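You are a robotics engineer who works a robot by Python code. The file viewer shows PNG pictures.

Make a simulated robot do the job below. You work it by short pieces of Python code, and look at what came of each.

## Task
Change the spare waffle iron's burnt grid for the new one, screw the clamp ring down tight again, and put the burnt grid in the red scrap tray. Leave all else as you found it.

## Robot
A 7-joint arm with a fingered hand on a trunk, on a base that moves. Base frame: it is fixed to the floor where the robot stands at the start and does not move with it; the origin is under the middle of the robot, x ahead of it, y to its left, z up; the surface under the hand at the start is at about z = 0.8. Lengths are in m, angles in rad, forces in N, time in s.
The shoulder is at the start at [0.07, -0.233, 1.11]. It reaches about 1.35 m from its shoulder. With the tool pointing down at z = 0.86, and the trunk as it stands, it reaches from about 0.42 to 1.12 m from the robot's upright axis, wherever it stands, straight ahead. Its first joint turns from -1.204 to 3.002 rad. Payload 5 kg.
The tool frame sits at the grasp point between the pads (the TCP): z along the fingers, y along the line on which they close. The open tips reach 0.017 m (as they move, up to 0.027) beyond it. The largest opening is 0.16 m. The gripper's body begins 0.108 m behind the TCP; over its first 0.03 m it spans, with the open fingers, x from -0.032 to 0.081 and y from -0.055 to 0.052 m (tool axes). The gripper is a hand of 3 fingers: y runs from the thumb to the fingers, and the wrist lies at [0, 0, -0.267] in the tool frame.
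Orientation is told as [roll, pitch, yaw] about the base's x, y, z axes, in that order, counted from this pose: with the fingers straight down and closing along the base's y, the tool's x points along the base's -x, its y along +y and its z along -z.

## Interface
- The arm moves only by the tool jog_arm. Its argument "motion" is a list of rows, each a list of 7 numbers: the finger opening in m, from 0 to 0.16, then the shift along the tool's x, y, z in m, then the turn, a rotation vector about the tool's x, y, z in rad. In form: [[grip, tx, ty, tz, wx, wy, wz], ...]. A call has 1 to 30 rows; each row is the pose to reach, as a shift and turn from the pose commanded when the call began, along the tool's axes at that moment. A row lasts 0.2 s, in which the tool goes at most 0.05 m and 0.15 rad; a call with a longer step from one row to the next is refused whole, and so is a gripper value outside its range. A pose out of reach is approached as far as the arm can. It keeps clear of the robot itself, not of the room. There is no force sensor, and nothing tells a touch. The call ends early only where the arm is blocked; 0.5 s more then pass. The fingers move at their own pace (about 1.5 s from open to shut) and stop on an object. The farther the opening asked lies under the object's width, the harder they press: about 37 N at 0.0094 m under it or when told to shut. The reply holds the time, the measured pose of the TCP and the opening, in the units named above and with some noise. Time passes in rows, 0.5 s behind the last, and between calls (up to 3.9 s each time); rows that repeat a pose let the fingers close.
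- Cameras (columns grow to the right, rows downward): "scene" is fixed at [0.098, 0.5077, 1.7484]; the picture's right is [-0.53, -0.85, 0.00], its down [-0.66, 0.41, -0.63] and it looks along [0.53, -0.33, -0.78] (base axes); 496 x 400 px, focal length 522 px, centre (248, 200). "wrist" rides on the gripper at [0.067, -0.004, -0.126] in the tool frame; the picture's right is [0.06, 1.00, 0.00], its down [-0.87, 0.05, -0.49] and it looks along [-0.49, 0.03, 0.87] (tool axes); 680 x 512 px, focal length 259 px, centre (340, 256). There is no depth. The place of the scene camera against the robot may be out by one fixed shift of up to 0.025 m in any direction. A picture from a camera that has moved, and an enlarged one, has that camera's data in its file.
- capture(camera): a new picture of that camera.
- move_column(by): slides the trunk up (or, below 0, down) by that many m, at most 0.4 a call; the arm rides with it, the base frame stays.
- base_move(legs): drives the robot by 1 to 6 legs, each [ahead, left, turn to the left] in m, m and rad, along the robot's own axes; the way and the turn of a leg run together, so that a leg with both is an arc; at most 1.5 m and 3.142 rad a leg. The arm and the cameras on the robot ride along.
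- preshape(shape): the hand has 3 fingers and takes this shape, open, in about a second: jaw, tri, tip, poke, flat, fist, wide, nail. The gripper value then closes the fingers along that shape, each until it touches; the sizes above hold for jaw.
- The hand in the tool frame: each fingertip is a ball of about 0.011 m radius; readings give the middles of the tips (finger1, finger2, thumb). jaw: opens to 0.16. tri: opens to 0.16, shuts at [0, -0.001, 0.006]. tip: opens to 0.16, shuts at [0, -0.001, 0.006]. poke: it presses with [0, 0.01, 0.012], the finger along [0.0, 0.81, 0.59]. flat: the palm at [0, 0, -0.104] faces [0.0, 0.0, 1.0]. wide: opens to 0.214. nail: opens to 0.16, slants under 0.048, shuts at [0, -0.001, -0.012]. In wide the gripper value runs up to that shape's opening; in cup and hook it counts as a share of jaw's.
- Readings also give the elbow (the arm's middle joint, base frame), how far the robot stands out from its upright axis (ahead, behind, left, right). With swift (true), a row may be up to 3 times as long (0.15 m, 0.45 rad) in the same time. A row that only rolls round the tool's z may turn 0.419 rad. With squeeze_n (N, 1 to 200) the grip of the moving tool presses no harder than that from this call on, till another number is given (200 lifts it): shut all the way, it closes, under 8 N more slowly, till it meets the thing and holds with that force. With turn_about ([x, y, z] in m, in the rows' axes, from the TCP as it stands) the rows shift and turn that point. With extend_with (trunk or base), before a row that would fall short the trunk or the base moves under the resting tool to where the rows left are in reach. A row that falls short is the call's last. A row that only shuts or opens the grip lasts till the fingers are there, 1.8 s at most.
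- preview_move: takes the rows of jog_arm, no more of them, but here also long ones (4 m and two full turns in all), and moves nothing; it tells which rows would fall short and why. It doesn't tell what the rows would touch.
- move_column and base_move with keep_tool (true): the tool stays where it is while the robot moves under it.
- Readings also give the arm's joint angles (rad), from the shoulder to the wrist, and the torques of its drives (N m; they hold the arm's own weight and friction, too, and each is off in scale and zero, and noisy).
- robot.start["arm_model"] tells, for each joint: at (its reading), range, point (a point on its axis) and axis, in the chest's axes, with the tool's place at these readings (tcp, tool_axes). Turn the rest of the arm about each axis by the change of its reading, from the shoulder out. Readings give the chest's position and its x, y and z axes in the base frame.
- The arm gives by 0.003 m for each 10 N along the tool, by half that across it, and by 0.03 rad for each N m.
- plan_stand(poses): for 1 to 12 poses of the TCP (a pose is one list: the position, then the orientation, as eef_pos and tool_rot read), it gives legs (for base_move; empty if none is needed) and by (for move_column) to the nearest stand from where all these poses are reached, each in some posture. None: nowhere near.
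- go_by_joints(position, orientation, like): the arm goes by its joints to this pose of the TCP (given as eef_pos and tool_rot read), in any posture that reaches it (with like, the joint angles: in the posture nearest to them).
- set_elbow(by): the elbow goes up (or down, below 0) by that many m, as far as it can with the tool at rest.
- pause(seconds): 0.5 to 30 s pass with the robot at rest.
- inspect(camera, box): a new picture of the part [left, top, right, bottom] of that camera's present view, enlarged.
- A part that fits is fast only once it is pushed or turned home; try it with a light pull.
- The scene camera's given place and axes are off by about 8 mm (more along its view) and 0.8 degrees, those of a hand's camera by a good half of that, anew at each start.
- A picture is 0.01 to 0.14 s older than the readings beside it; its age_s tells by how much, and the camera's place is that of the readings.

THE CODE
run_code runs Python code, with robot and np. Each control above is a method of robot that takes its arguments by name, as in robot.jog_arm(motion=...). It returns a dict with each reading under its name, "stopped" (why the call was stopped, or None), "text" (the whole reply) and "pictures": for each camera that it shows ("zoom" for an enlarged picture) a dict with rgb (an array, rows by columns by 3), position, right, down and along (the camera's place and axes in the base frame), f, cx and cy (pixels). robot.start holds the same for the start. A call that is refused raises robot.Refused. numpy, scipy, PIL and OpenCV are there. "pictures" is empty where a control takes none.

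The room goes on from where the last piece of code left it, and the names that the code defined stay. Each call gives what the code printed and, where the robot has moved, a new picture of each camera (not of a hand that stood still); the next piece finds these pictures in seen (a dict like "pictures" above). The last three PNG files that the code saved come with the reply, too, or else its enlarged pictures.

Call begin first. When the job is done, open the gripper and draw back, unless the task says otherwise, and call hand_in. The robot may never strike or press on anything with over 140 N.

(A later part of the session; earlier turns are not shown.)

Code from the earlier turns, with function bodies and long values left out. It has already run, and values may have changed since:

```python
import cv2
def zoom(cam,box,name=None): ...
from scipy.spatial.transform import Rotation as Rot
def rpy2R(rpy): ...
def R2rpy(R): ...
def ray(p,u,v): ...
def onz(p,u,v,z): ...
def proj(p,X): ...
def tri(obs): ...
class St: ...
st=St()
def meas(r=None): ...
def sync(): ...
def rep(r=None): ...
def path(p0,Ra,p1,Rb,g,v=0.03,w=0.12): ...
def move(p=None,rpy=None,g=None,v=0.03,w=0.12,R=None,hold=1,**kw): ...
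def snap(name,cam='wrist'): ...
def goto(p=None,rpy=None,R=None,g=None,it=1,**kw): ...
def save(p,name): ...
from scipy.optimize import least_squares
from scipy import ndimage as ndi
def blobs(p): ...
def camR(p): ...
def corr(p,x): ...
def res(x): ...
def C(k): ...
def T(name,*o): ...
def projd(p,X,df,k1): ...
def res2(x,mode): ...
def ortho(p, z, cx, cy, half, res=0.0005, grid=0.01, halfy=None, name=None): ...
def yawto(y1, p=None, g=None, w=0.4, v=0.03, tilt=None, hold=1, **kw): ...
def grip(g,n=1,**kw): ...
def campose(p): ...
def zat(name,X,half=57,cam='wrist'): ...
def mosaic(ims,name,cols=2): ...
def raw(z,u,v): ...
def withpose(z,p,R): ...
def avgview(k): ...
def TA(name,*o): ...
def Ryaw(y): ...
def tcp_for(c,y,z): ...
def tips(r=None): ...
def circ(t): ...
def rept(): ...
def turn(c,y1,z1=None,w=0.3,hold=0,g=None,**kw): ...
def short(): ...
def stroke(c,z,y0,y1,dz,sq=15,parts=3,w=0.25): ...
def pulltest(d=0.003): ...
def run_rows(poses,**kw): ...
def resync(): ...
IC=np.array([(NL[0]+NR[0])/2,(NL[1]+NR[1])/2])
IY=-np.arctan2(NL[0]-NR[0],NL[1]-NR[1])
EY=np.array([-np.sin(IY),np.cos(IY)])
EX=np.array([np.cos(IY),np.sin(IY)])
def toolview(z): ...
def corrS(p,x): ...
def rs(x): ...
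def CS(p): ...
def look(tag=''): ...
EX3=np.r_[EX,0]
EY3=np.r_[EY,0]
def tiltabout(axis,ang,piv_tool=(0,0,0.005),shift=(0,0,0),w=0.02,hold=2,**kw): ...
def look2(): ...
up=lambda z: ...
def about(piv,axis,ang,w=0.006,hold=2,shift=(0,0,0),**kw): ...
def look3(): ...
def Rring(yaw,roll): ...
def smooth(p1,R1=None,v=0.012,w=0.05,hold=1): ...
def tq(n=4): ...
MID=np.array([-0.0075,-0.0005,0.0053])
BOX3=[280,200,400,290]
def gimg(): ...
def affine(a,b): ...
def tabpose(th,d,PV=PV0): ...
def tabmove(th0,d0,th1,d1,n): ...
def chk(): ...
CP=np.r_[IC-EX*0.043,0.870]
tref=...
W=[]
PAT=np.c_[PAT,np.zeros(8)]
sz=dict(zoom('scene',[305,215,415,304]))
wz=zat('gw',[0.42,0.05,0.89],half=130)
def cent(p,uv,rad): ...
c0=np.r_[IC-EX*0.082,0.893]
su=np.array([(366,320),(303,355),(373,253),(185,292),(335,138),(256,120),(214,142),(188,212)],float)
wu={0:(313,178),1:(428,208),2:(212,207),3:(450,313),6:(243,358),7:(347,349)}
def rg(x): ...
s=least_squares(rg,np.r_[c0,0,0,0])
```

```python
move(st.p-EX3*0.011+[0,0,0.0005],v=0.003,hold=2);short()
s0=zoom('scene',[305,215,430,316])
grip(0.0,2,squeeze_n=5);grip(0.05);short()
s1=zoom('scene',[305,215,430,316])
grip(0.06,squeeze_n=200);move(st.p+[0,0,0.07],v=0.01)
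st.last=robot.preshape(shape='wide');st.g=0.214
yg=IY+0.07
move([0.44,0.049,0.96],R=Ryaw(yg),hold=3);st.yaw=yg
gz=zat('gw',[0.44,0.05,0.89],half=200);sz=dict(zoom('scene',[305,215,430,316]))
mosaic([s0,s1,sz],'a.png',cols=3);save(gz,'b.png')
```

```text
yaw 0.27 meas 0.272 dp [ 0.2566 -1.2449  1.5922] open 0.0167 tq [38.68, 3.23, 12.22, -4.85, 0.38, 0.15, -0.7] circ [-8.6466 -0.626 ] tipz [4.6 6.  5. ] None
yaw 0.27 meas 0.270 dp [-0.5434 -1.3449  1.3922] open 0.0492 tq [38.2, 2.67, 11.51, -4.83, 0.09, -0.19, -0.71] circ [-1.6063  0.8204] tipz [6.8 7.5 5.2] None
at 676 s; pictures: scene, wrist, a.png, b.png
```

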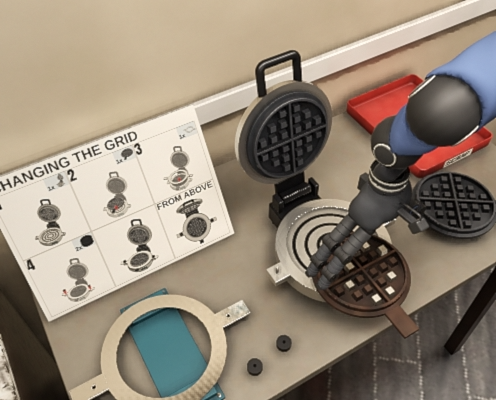

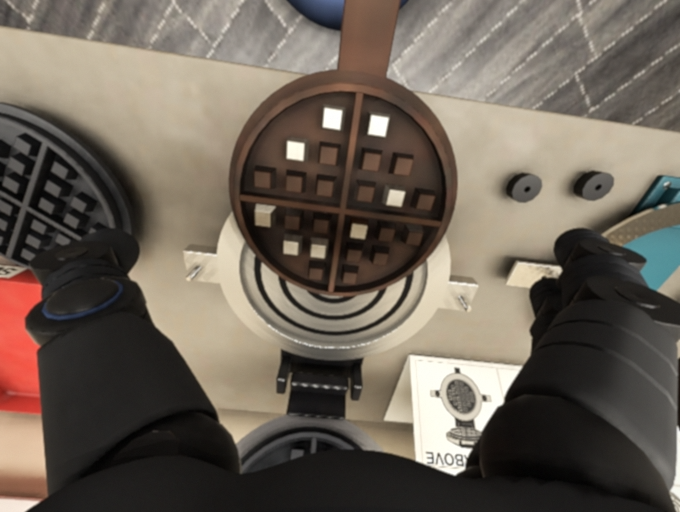

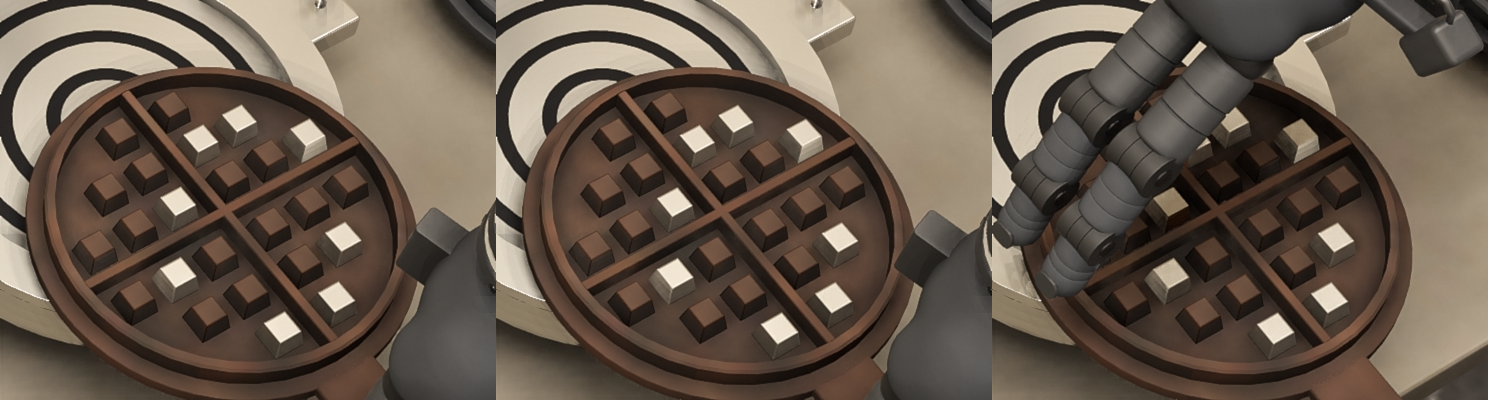

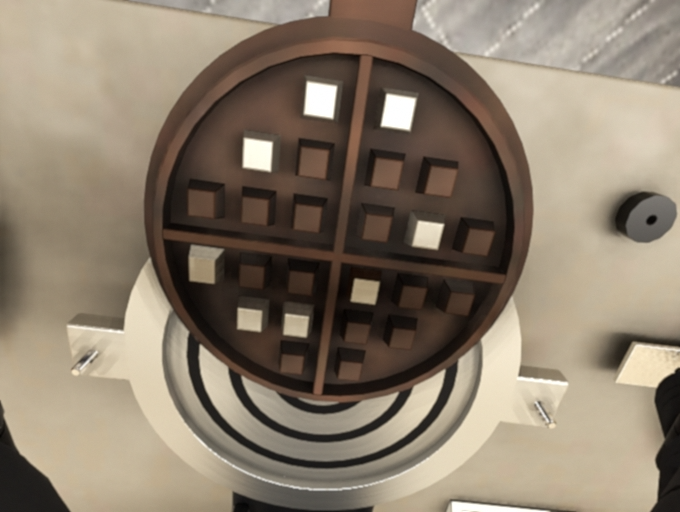

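```python
wu={0:(321,100),1:(399,112),2:(258,154),3:(426,235),4:(204,268),5:(250,320),6:(296,325),7:(364,292)}
su={0:(1331-992,298),1:(1275-992,328),2:(1334-992,240),3:(1167-992,274),4:(1299-992,138)}
def rg(x):
    X=x[:3]+PAT@Rot.from_euler('z',x[3]).as_matrix().T
    return np.r_[(proj(CS(sz),X[list(su)])-np.array(list(su.values()))).ravel()/2,(proj(avgview('gw'),X[list(wu)])-np.array(list(wu.values()))).ravel()/1.5]
s=least_squares(rg,[0.44,0.049,0.89,0]);print(s.x,s.cost);BG=s.x[:2].copy();BGyaw=s.x[3]
grip(0.206)
move([BG[0],BG[1],0.89],v=0.012,hold=1);move([BG[0],BG[1],0.871],v=0.004,hold=2);short();T0=tq(3)
grip(0.10,squeeze_n=7.9);grip(0.10,3);short();print(tips().tolist())
move(st.p+[0,0,0.001]);grip(0.10,3,squeeze_n=27);short();print(tips().tolist(),tq(2)-T0)
g0=gimg();w0=zoom('wrist',[120,20,560,351])
for i in range(3):
    move(st.p+[0,0,0.0025],v=0.001,hold=1);print(st.last['opening'],tq(2)-T0,affine(g0,gimg()))
w1=zoom('wrist',[120,20,560,351])
mosaic([w0,w1],'a.png');save(zoom('scene',[290,205,430,320]),'b.png')
```

```text
[ 0.4404  0.0483  0.8892 -0.0311] 6.866082598432527
yaw 0.05 meas 0.048 dp [-0.9325 -1.5636  0.6   ] open 0.2077 tq [45.73, 1.81, 14.21, -4.79, 0.32, -0.26, -0.66] circ [ 4.2732 -0.298 ] tipz [ -8.5  -8.6 -12.4] None
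yaw 0.05 meas 0.048 dp [-0.1325 -0.3636  1.    ] open 0.1866 tq [43.63, 0.15, 13.57, -4.4, 0.51, 0.12, -0.66] circ [-1.9279  0.0538] tipz [-1.7 -2.2 -3.4] None
[[0.0164, 0.1028, -0.0017], [-0.015, 0.1036, -0.0022], [-0.0002, -0.1043, -0.0034]]
yaw 0.05 meas 0.049 dp [0.3675 0.1364 1.    ] open 0.1855 tq [44.11, -0.14, 13.14, -4.51, 0.18, 0.16, -0.55] circ [-0.2476  0.0512] tipz [-1.7 -1.  -1.7] None
[[0.0148, 0.1022, -0.0017], [-0.0146, 0.1023, -0.001], [-0.0002, -0.1032, -0.0017]] [-1.6517 -0.505  -1.3233  0.9967 -0.2     0.2667 -0.0083]
0.1846 [ 0.9233 -0.225   1.3117  0.0517  0.11    0.4217 -0.0333] scale 0.9958 shift [-1.3 -0.5]
0.1839 [ 3.9283  0.18    2.5567 -1.2683  0.     -0.0233  0.0417] scale 0.9865 shift [-1.9 -5.5]
0.1833 [ 3.5833  0.34    2.1867 -1.4233 -0.04   -0.0083 -0.0633] scale 0.9670 shift [ -2.7 -13.4]
at 691 s; pictures: scene, wrist, a.png, b.png
```

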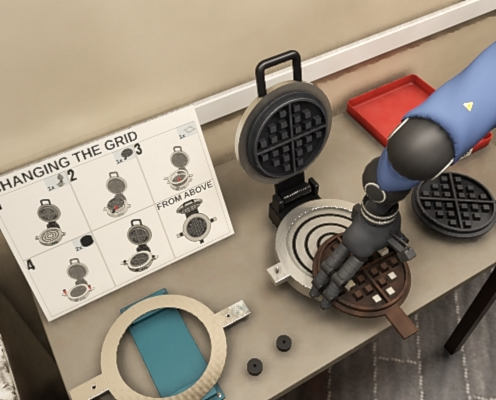

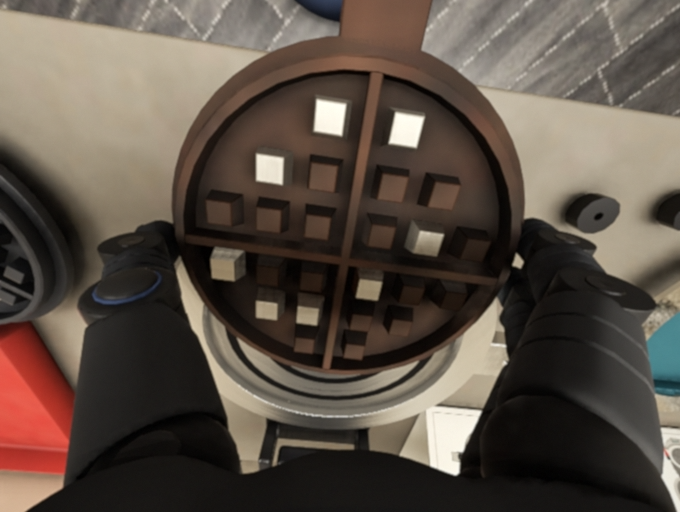

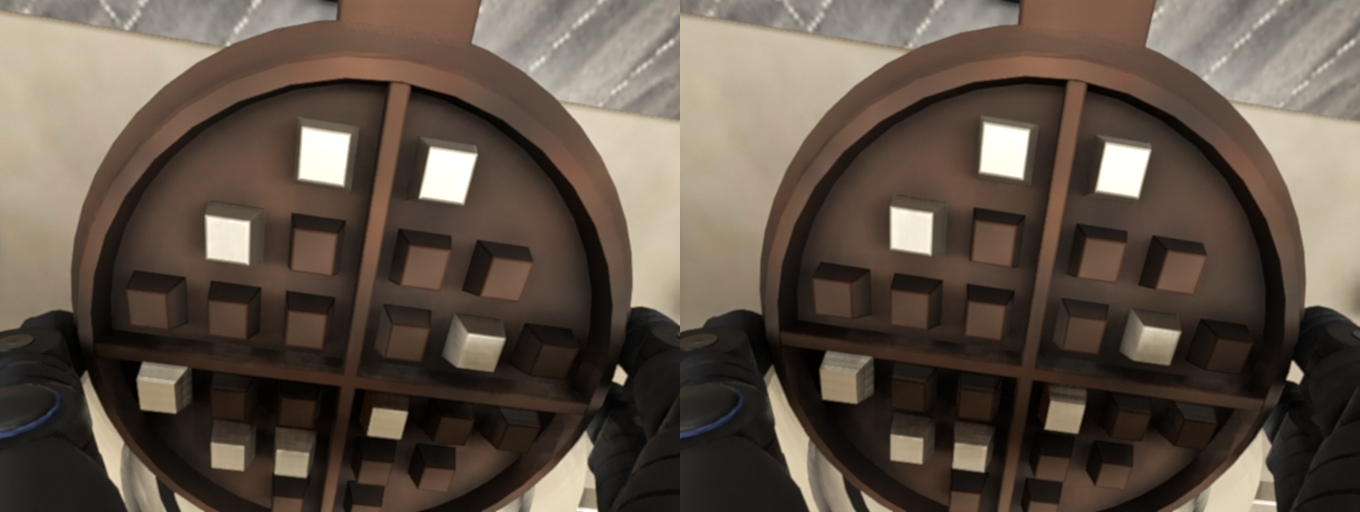

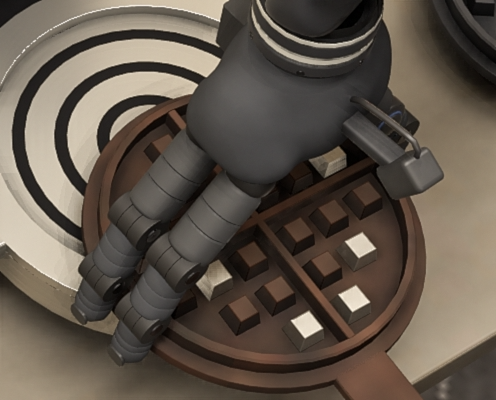

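```python
g1=gimg()
for i in range(2):
    move(st.p+[0,0,0.0015],v=0.0005,hold=1);print(st.last['opening'],tq(2)-T0,affine(g1,gimg()),tips()[:,2])
robot.pause(seconds=4);print(affine(g1,gimg()))
save(zoom('scene',[290,205,430,320]),'b.png');save(zoom('wrist',[120,20,560,351]),'a.png')
```

```text
0.1785 [-2.8817  1.75   -2.4083  0.9167 -0.53   -0.0433 -0.0033] scale 0.9649 shift [-29.2  -9.4] [0.0021 0.002  0.    ]
0.1773 [-1.9717  0.645  -1.1283  0.4267  0.19    0.0667 -0.0783] scale 0.9623 shift [-26.8  -9.2] [0.0021 0.0013 0.0009]
scale 0.9619 shift [-26.9  -9.2]
at 699 s; pictures: scene, wrist, b.png, a.png
```

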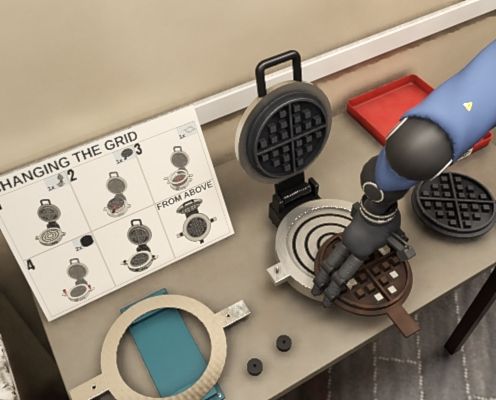

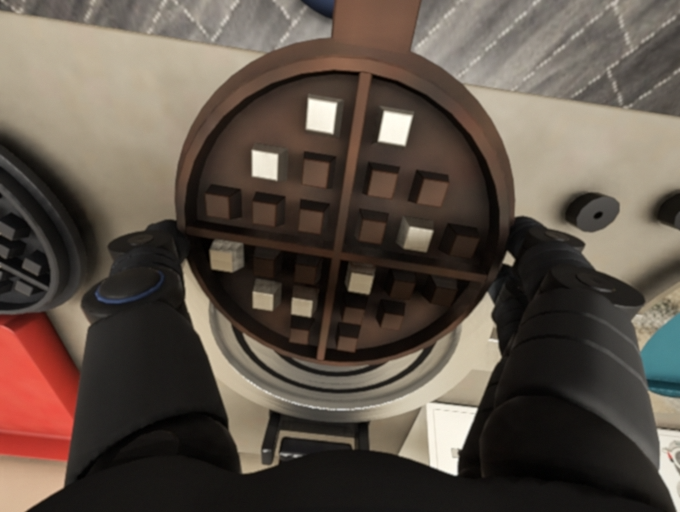

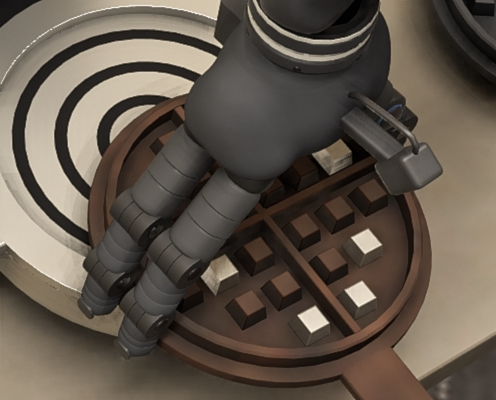

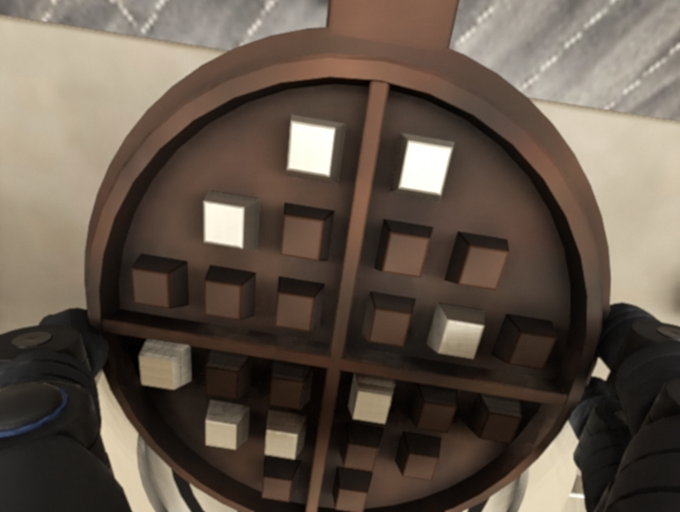

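```python
grip(0.208,squeeze_n=200);move(st.p+[0,0,0.07],v=0.012)
st.last=robot.preshape(shape='jaw');st.g=0.16;grip(0.06)
tbx=np.array([0.306,0.049,0.875])
move([0.315,0.049,0.93],R=Ryaw(0),hold=3);st.yaw=0;t0=zat('t0',tbx+[0.02,0,0],half=110)
yawto(np.pi,hold=3);t2=zat('t2',tbx+[0.02,0,0],half=110)
mosaic([t0,t2],'a.png')
def prev(poses):
    rows=[[float(st.g)]+list(map(float,st.R.T@(p-st.p)))+list(map(float,Rot.from_matrix(st.R.T@R).as_rotvec())) for p,R in poses]
    return robot.preview_move(motion=rows)['text']
```

```text
at 710 s; pictures: scene, wrist, a.png
```

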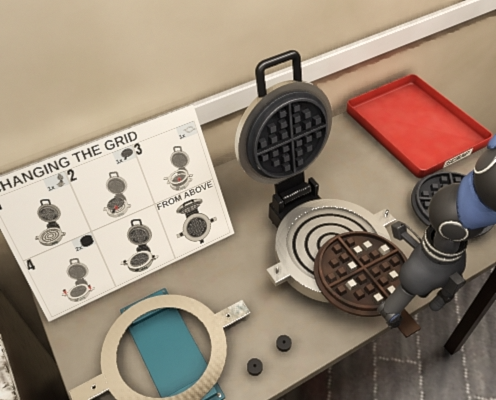

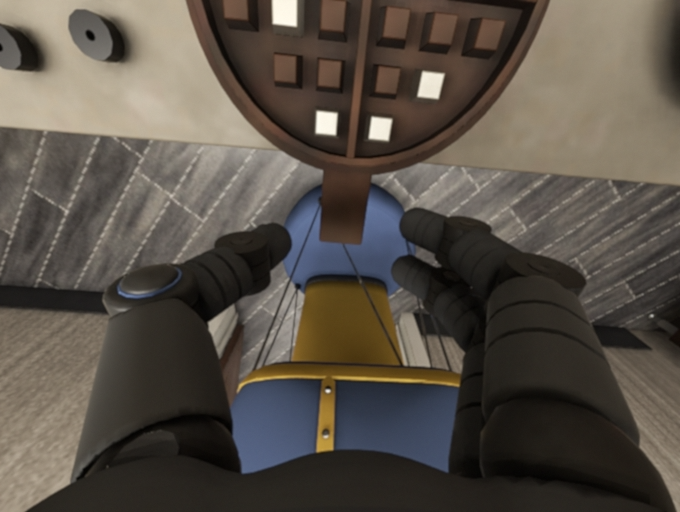

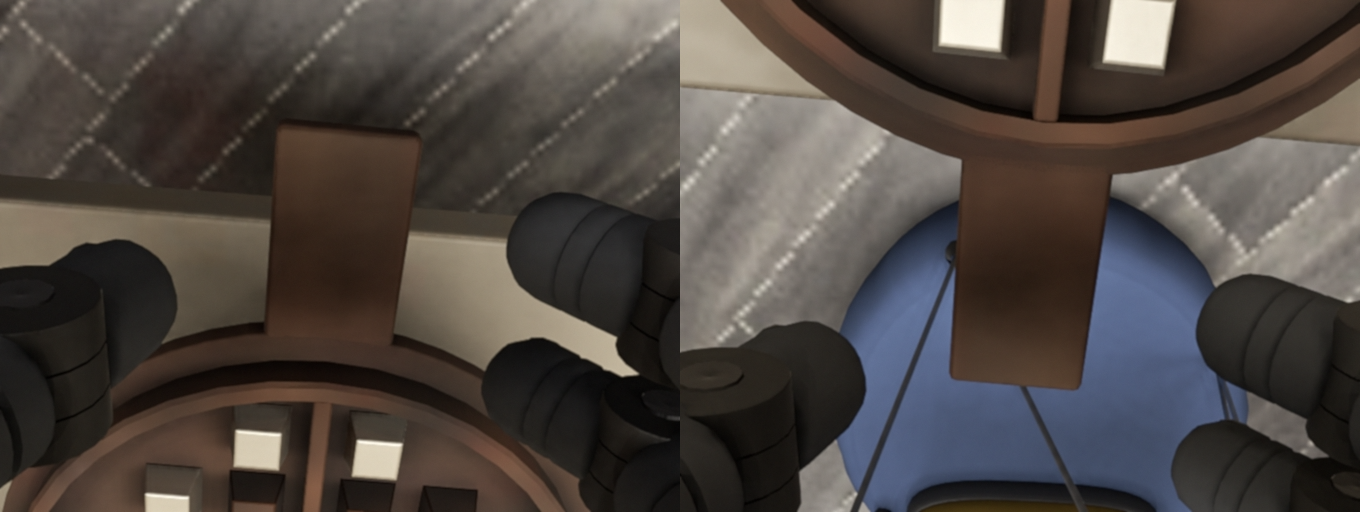

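```python
a1=TA('end R',('t0',277,130),('t2',401,389));a2=TA('end L',('t0',421,139),('t2',270,379))
b1=TA('root R',('t0',266,336),('t2',432,173));b2=TA('root L',('t0',393,344),('t2',283,159))
e=(a1+a2)/2;r_=(b1+b2)/2;u=(r_-e)[:2];u/=np.linalg.norm(u);gy=np.arctan2(u[1],u[0]);print(e,gy)
yawto(gy+0.29)
pin=np.r_[e[:2]+u*0.016,0.875]
poses=[]
for th in np.linspace(0,np.pi/2,7):
    poses.append((np.array([0.535-0.226*np.cos(th),0.049,0.866+0.226*np.sin(th)+0.005]),Rot.from_rotvec([0,th*0.4,0]).as_matrix()@Ryaw(gy+0.29)))
poses.append((np.array([0.535,0.049,1.15]),poses[-1][1]));poses.append((np.array([0.535,-0.39,1.15]),poses[-1][1]));poses.append((np.array([0.72,-0.39,1.10]),poses[-1][1]))
print(prev(poses))
```

```text
end R [0.2929 0.0326 0.879 ] [-1.5  0.1] [-1.3 -0. ]
end L [0.2932 0.0659 0.878 ] [-0.5 -0. ] [-0.5  0. ]
root R [0.3468 0.0312 0.8789] [-1.7  0.1] [-2. -0.]
root L [0.3476 0.0644 0.8779] [-2.1 -0. ] [-2.4  0.1]
[0.2931 0.0492 0.8785] -0.02681806265636037
would fall short: row 9, 10 (row 9: joint 3 at its end (1 is at the shoulder); short by 0.426 m and 0.0 rad; the last pose is in reach with the trunk moved by 0.05 m; with extend_with the robot looks for a place from which the rows are in reach)
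fingertips at the last pose, as now bent (base frame): [[0.695, -0.356, 1.111], [0.719, -0.348, 1.094], [0.725, -0.431, 1.091]]
at 712 s; pictures: scene, wrist
```

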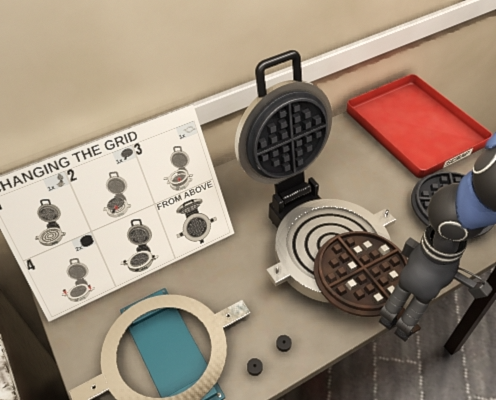

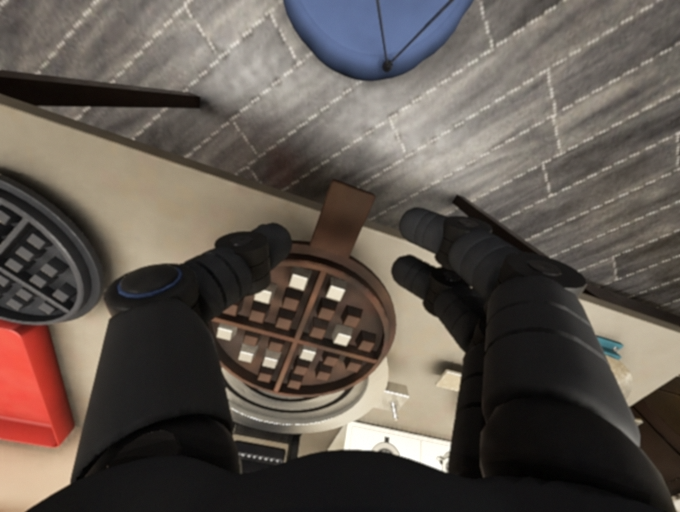

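```python
print(st.last['joint angles'],st.last['elbow'])
r=robot.move_column(by=0.15,keep_tool=True);st.last=r;print(r['joint angles'],r['elbow'],r['eef_pos'],r['tool_rot'],st.p,R2rpy(st.R),r['stopped'])
def plan(k):
    poses=[]
    for th in np.linspace(0,np.pi/2,7):
        poses.append((np.array([0.535-0.226*np.cos(th),0.049,0.866+0.226*np.sin(th)+0.005]),Rot.from_rotvec([0,th*k,0]).as_matrix()@Ryaw(gy+0.29)))
    Rk=poses[-1][1]
    for p in [[0.535,0.049,1.15],[0.535,-0.1,1.15],[0.535,-0.25,1.12],[0.6,-0.39,1.10],[0.72,-0.39,1.10],[0.76,-0.39,1.035]]: poses.append((np.array(p),Rk))
    return poses
for k in [0,0.2,0.4]: print(k,prev(plan(k)))
```

```text
[2.241, 0.272, -1.759, 2.377, -1.093, 0.44, 1.892] [0.3857, -0.3499, 1.4482]
[2.033, 0.175, -1.932, 2.391, -1.061, 0.122, 1.902] [0.4512, -0.2954, 1.4938] [0.3159, 0.0476, 0.9301] [0.001, 0.002, 0.26] [0.315 0.049 0.93 ] [0.     0.     0.2632] None
0 every row is in reach
fingertips at the last pose, as now bent (base frame): [[0.734, -0.356, 1.031], [0.763, -0.348, 1.031], [0.77, -0.431, 1.032]]
0.2 would fall short: row 12 (row 12: joint 3, 5 at its end (1 is at the shoulder); short by 0.011 m and 0.017 rad; another posture of the arm reaches the last pose; with extend_with the robot looks for a place from which the rows are in reach)
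fingertips at the last pose, as now bent (base frame): [[0.734, -0.356, 1.039], [0.761, -0.348, 1.03], [0.768, -0.431, 1.029]]
0.4 would fall short: row 11, 12, 13 (row 11: joint 3, 5 at its end (1 is at the shoulder); short by 0.147 m and 0.0 rad; no clear posture reaches the last pose from here; it does with the base 0.071 m ahead and 0.071 to the left; it does with the tool turned by [-0.209, -0.07, 0.157] rad about the base axes; with extend_with the robot looks for a place from which the rows are in reach)
fingertips at the last pose, as now bent (base frame): [[0.735, -0.356, 1.047], [0.759, -0.348, 1.03], [0.765, -0.431, 1.027]]
at 715 s; pictures: scene, wrist
```

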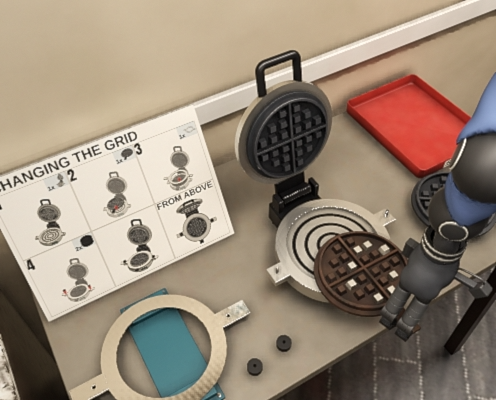

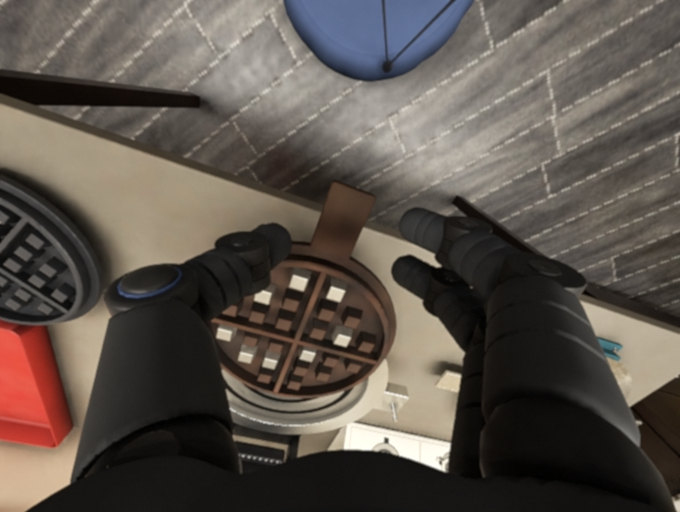

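```python
r=robot.move_column(by=-0.15,keep_tool=True);st.last=r
pin=np.r_[e[:2]+u*0.014,0.8743];Rp=Ryaw(gy+0.29);U=np.r_[u,0]
def tcp_pin(p,R): return np.array(p)-R@MID
grip(0.052)
move(tcp_pin(pin,Rp)+[0,0,0.015],R=Rp,v=0.012);move(tcp_pin(pin,Rp)-[0,0,0.0006],v=0.005,hold=2);short()
W=[zoom('wrist',BOX3)]
grip(0.026,squeeze_n=200);grip(0.026,2);short();print(tips().tolist())
grip(0.017);grip(0.017,2);short();print(tips().tolist())
W.append(zoom('wrist',BOX3))
LP=0.133+0.095
PVb=pin+U*LP;PVb[2]=0.861
def pinpose(th,PV,U,L=LP,h=0.00425):
    return PV-U*(L*np.cos(th)-h*np.sin(th))+np.array([0,0,L*np.sin(th)+h*np.cos(th)])
def arc(th0,th1,PV0,PV1,U,R,step=0.03,L=LP):
    n=int(np.ceil(max(abs(th1-th0)/step,np.linalg.norm(PV1-PV0)/0.005,1)))
    ps=[(st.g,tcp_pin(pinpose(th0+(th1-th0)*k/n,PV0+(PV1-PV0)*k/n,U,L),R),R) for k in range(1,n+1)]
    return run_rows(ps+[ps[-1]])
move(tcp_pin(pinpose(0.10,PVb,U),Rp),v=0.003);short()
arc(0.10,0.52,PVb,PVb,U,Rp);short();print(tips().tolist())
W.append(zoom('wrist',BOX3));mosaic(W,'a.png');save(zoom('scene',[270,180,430,310]),'b.png')
```

```text
yaw 0.26 meas 0.260 dp [0.6931 0.3059 1.4   ] open 0.0516 tq [38.58, 2.3, 12.54, -4.57, 0.16, -0.29, -0.69] circ [-0.504   0.1946] tipz [6.5 6.1 5. ] None
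yaw 0.26 meas 0.260 dp [0.6931 0.7059 1.4   ] open 0.0269 tq [39.59, 1.68, 11.76, -4.64, -0.21, -0.02, -0.66] circ [-2.6468  1.7687] tipz [5.4 7.  6.2] None
[[0.0147, 0.0226, 0.0054], [-0.0148, 0.026, 0.007], [0.0001, -0.0252, 0.0062]]
yaw 0.26 meas 0.260 dp [0.7931 0.3059 1.1   ] open 0.0229 tq [39.96, 1.5, 12.59, -5.05, 0.39, -0.29, -0.64] circ [-8.3023  1.524 ] tipz [1.5 7.  4.5] None
[[0.0151, 0.0112, 0.0015], [-0.0148, 0.026, 0.007], [-0.0006, -0.0226, 0.0045]]
yaw 0.26 meas 0.260 dp [-0.9697  0.2478  1.2092] open 0.0223 tq [39.52, 1.38, 12.85, -5.09, 0.52, 0.0, -0.62] circ [-9.5797  1.1508] tipz [2.1 7.  4.5] None
yaw 0.26 meas 0.263 dp [-0.4443 -0.6293  0.8231] open 0.0218 tq [39.01, 1.21, 12.78, -9.37, -0.16, -0.42, -0.62] circ [-7.9682  1.6216] tipz [1.6 7.  4.5] None
[[0.0153, 0.0116, 0.0016], [-0.0148, 0.026, 0.007], [-0.0006, -0.0226, 0.0045]]
at 730 s; pictures: scene, wrist, a.png, b.png
```

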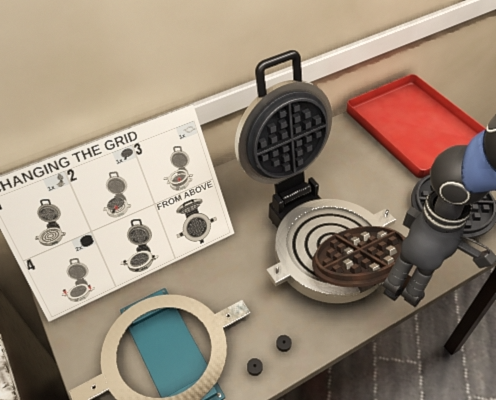

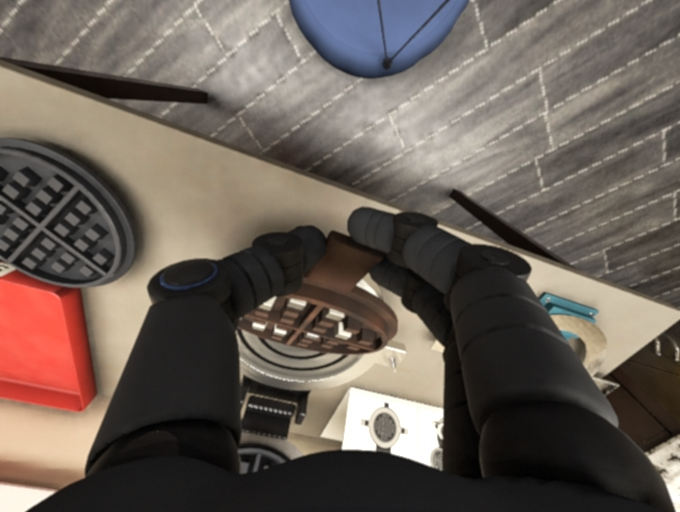

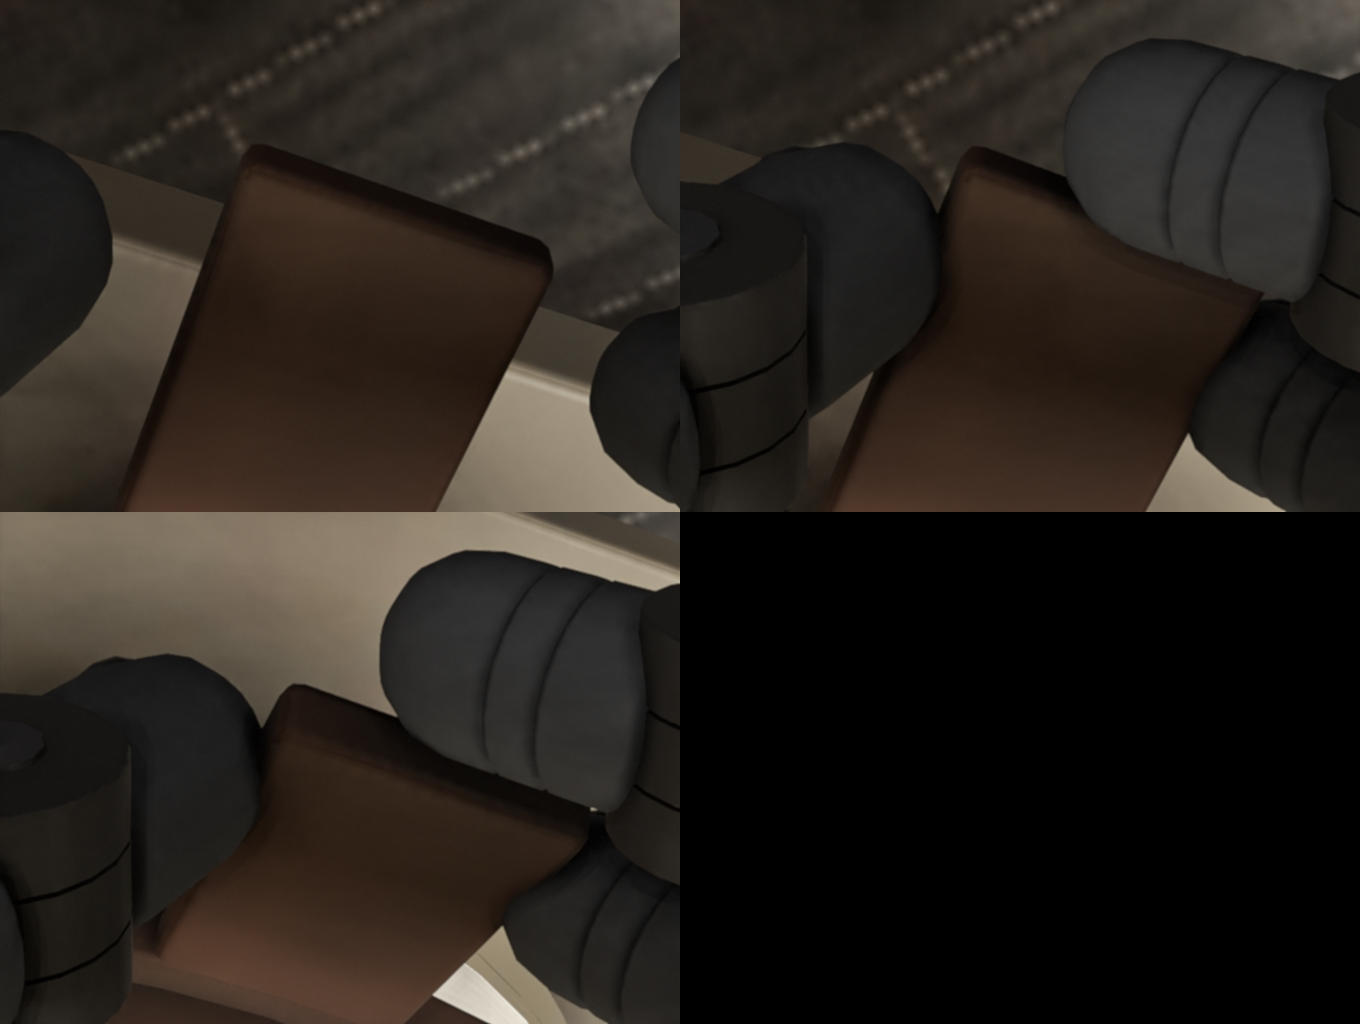

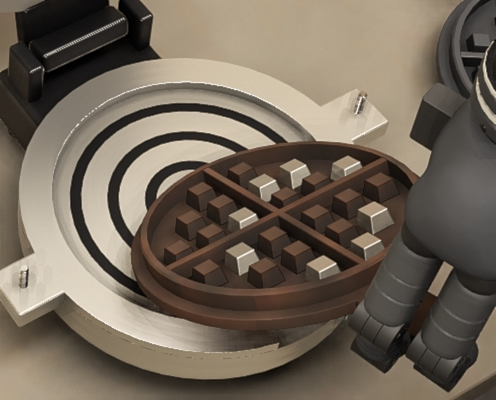

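```python
def tabbox(th,off=(0,0,0),a=0.014,dy=0.29):
    # corners in the tool frame; grid axes: U inward, V left, N up (base at yaw 0), tool yawed by dy
    Rt=Ryaw(dy);Q=Rot.from_rotvec([0,th,0]).as_matrix();pts=[]
    for s_ in (-a,0.039):
        for l in (-0.0165,0.0165):
            for h in (-0.00425,0.00425): pts.append(Rt.T@(Q@np.array([s_,l,h]))+MID+np.array(off))
    return np.array(pts)
def overlay(z,pts):
    im=z['rgb'].copy();uv=proj(toolview(z),pts)
    for i in range(8):
        for j in range(i):
            if bin(i^j).count('1')==1: cv2.line(im,tuple(np.round(uv[i]).astype(int)),tuple(np.round(uv[j]).astype(int)),(0,255,0),1,cv2.LINE_AA)
    return im
OFF=(0,0.0018,0)
o=[overlay(W[1],tabbox(0,OFF)),overlay(W[2],tabbox(0.52,OFF))]
arc(0.52,1.05,PVb,PVb,U,Rp);short();print(tips().tolist())
W.append(zoom('wrist',BOX3));o.append(overlay(W[-1],tabbox(1.05,OFF)))
mosaic(o,'a.png');save(zoom('scene',[270,150,430,280]),'b.png')
```

```text
yaw 0.26 meas 0.261 dp [-1.1048 -0.3235  1.9128] open 0.0211 tq [39.65, 0.71, 13.25, -11.04, 0.12, -0.64, -0.63] circ [-8.5178  1.6425] tipz [3.7 7.  5.3] None
[[0.0151, 0.0103, 0.0037], [-0.0148, 0.026, 0.007], [-0.0005, -0.0222, 0.0053]]
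at 735 s; pictures: scene, wrist, a.png, b.png
```

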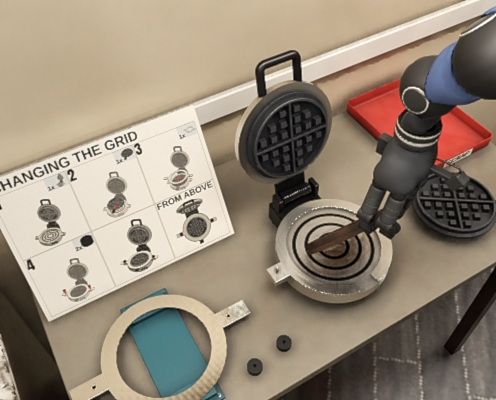

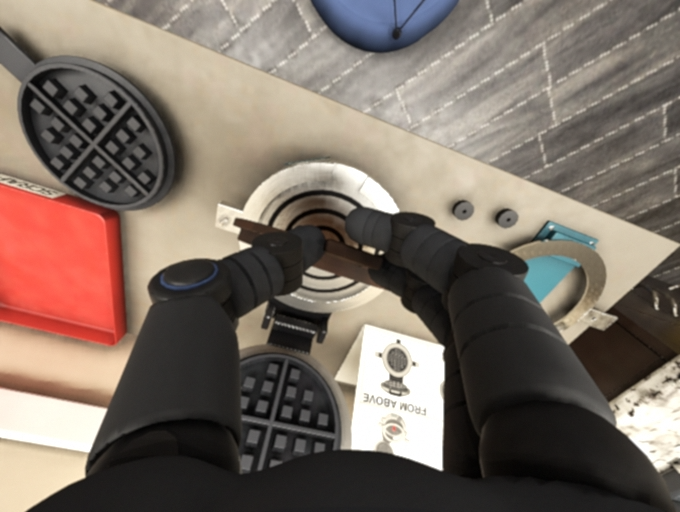

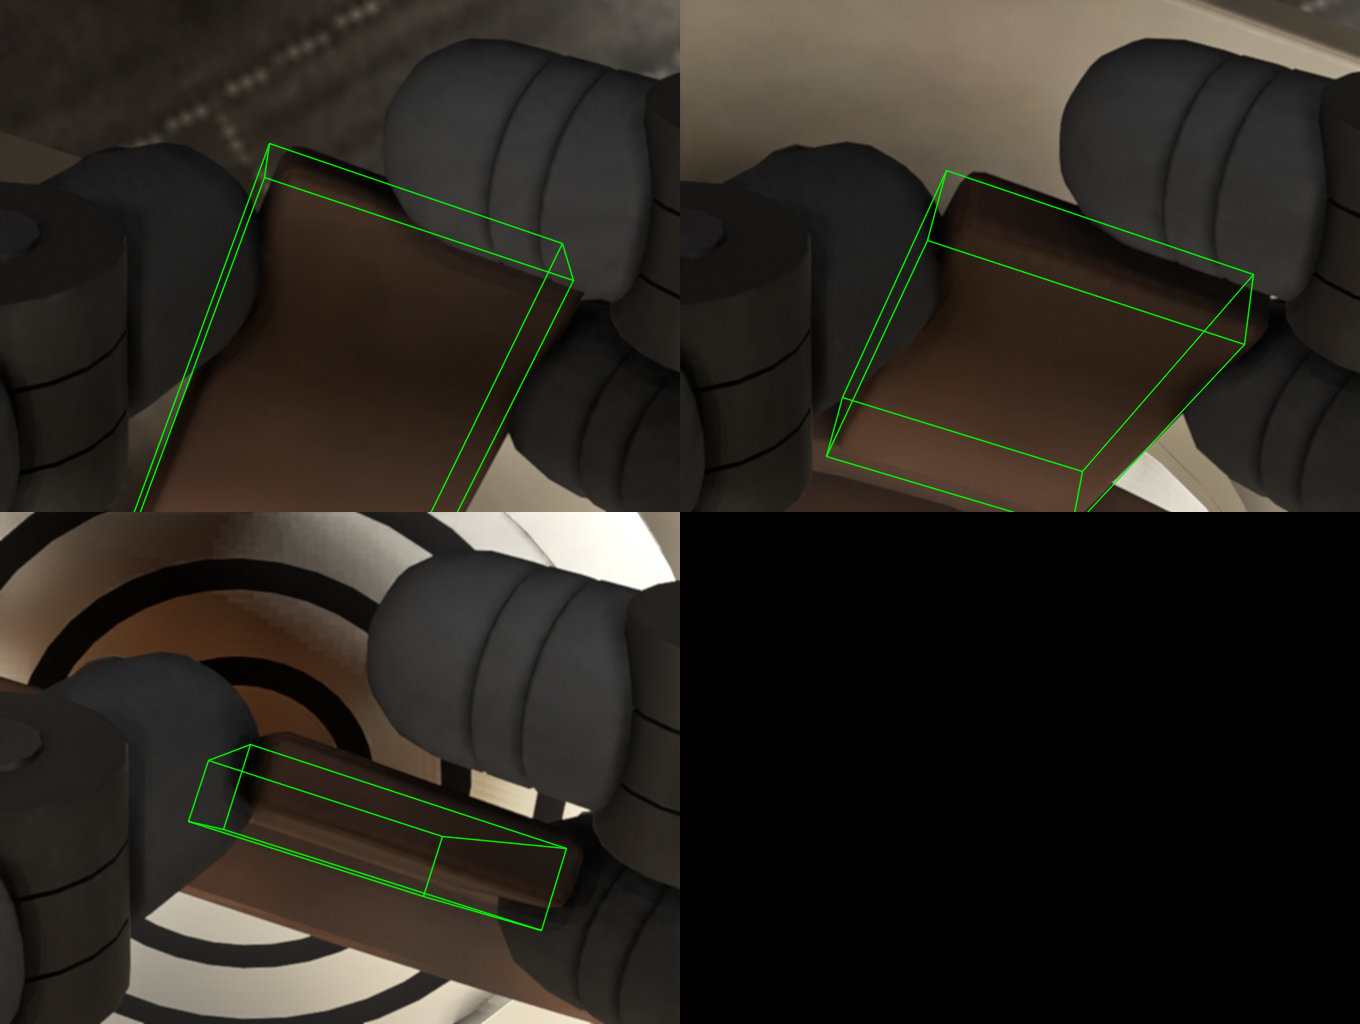

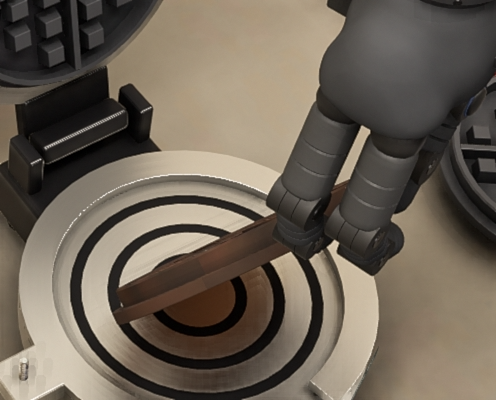

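```python
r=robot.move_column(by=0.15,keep_tool=True);st.last=r;short()
arc(1.05,1.55,PVb,PVb,U,Rp);short();print(tips().tolist())
W=[zoom('wrist',BOX3)];o=[overlay(W[-1],tabbox(1.55,OFF))];T0=tq(2)
S=[zoom('scene',[270,130,430,260])]
for i in range(3):
    move(st.p+[0,0,0.0025],v=0.001,hold=1);print(tq(2)-T0,st.last['opening'])
robot.pause(seconds=3)
W.append(zoom('wrist',BOX3));o.append(overlay(W[-1],tabbox(1.55,OFF)));S.append(zoom('scene',[270,130,430,260]))
mosaic(o,'a.png');mosaic(S,'b.png');print(st.p,st.last['joint angles'])
```

```text
yaw 0.26 meas 0.261 dp [-0.7048 -0.3235  1.5128] open 0.0212 tq [44.15, 2.2, 13.61, -6.69, -0.09, -0.63, -0.66] circ [-8.5178  1.6425] tipz [3.7 7.  5.3] None
yaw 0.26 meas 0.261 dp [0.667  1.5065 0.5609] open 0.0212 tq [47.82, 1.48, 15.01, -6.53, 0.2, -0.29, -0.59] circ [-8.5178  1.6425] tipz [3.7 7.  5.3] None
[[0.0151, 0.0103, 0.0037], [-0.0148, 0.026, 0.007], [-0.0005, -0.0222, 0.0053]]
[ 2.03   0.96   1.86  -1.305  0.195  0.01  -0.01 ] 0.0207
[ 3.75  2.02  3.02 -1.88  0.21 -0.01  0.02] 0.0209
[ 4.315  1.62   3.22  -2.48   0.1    0.015  0.01 ] 0.0196
[0.5271 0.0413 1.1018] [2.224, 0.278, -1.955, 1.951, -1.166, 0.508, 1.393]
at 752 s; pictures: scene, wrist, a.png, b.png
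```

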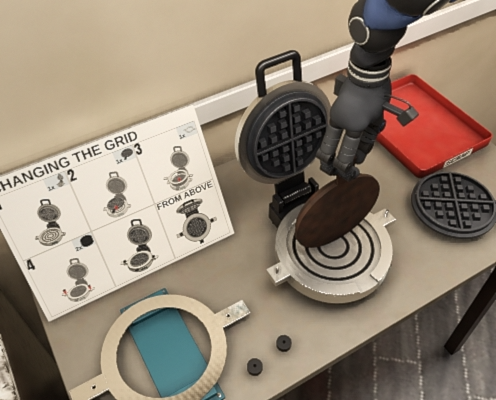

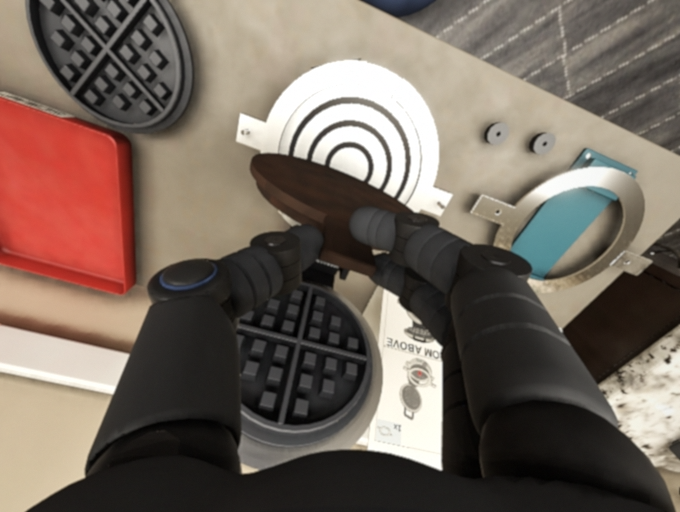

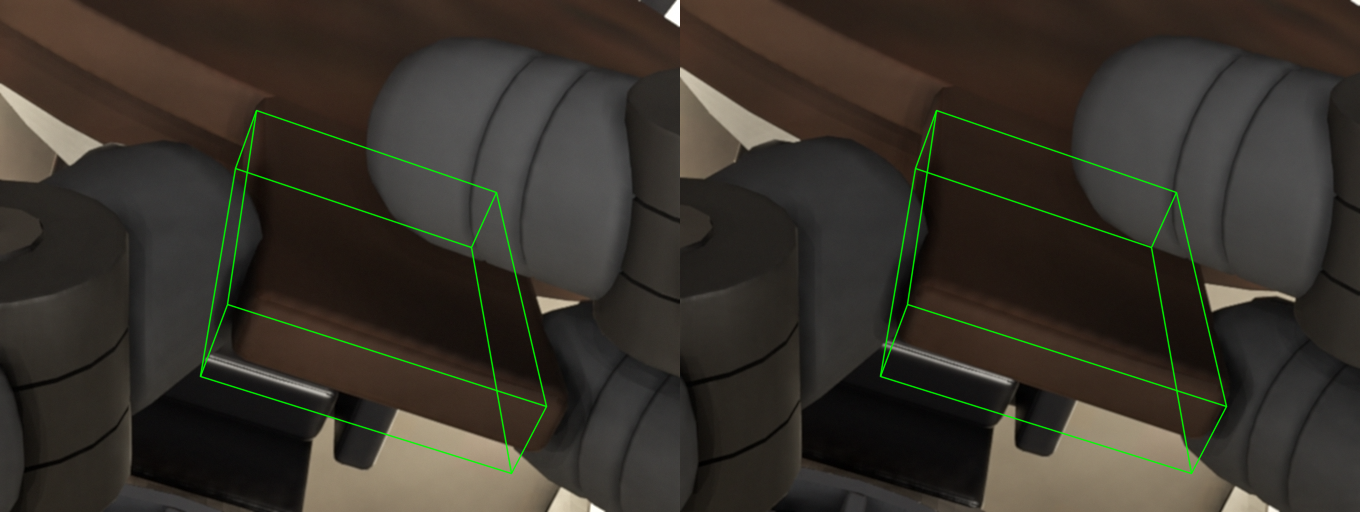

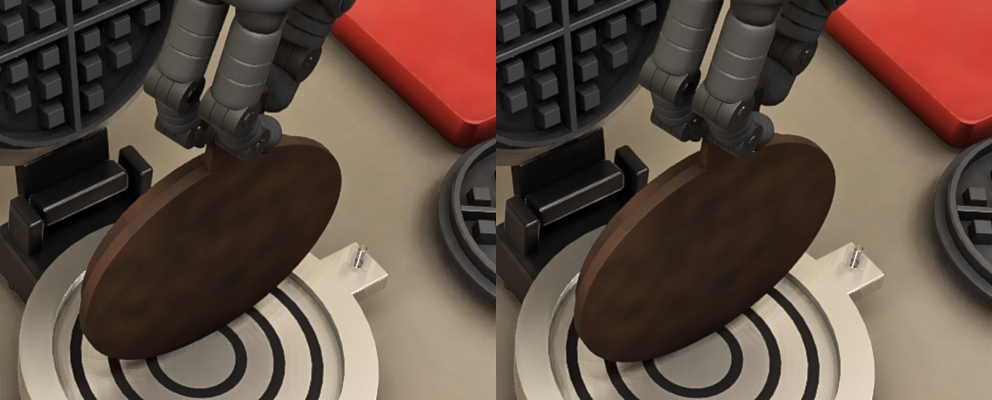

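```python
grip(0.0,3,squeeze_n=200);short();print(tips().tolist())
W=[zoom('wrist',BOX3)];S=[zoom('scene',[270,130,430,260])]
for i in range(2):
    move(st.p+[0,0,0.003],v=0.001,hold=1);print(tq(2)-T0,st.last['opening'])
W.append(zoom('wrist',BOX3));S.append(zoom('scene',[270,130,430,260]))
mosaic([overlay(w,tabbox(1.55,OFF)) for w in W],'a.png');mosaic(S,'b.png');print(tips().tolist())
```

```text
yaw 0.26 meas 0.261 dp [ 0.767   0.0065 -1.8391] open 0.0171 tq [52.09, 3.21, 18.25, -9.08, 0.29, -0.35, -0.57] circ [-8.5692  4.6553] tipz [-2.9  8.9  4.4] None
[[0.0149, -0.0043, -0.0029], [-0.0155, 0.0288, 0.0089], [-0.0007, -0.0192, 0.0044]]
[ 4.065  1.65   3.37  -2.535  0.07   0.03  -0.01 ] 0.0167
[ 3.97   1.755  3.275 -2.595  0.07   0.05  -0.035] 0.0167
[[0.0149, -0.0043, -0.0029], [-0.0149, 0.0278, 0.0071], [-0.0007, -0.0192, 0.0044]]
at 756 s; pictures: scene, wrist, a.png, b.png
```

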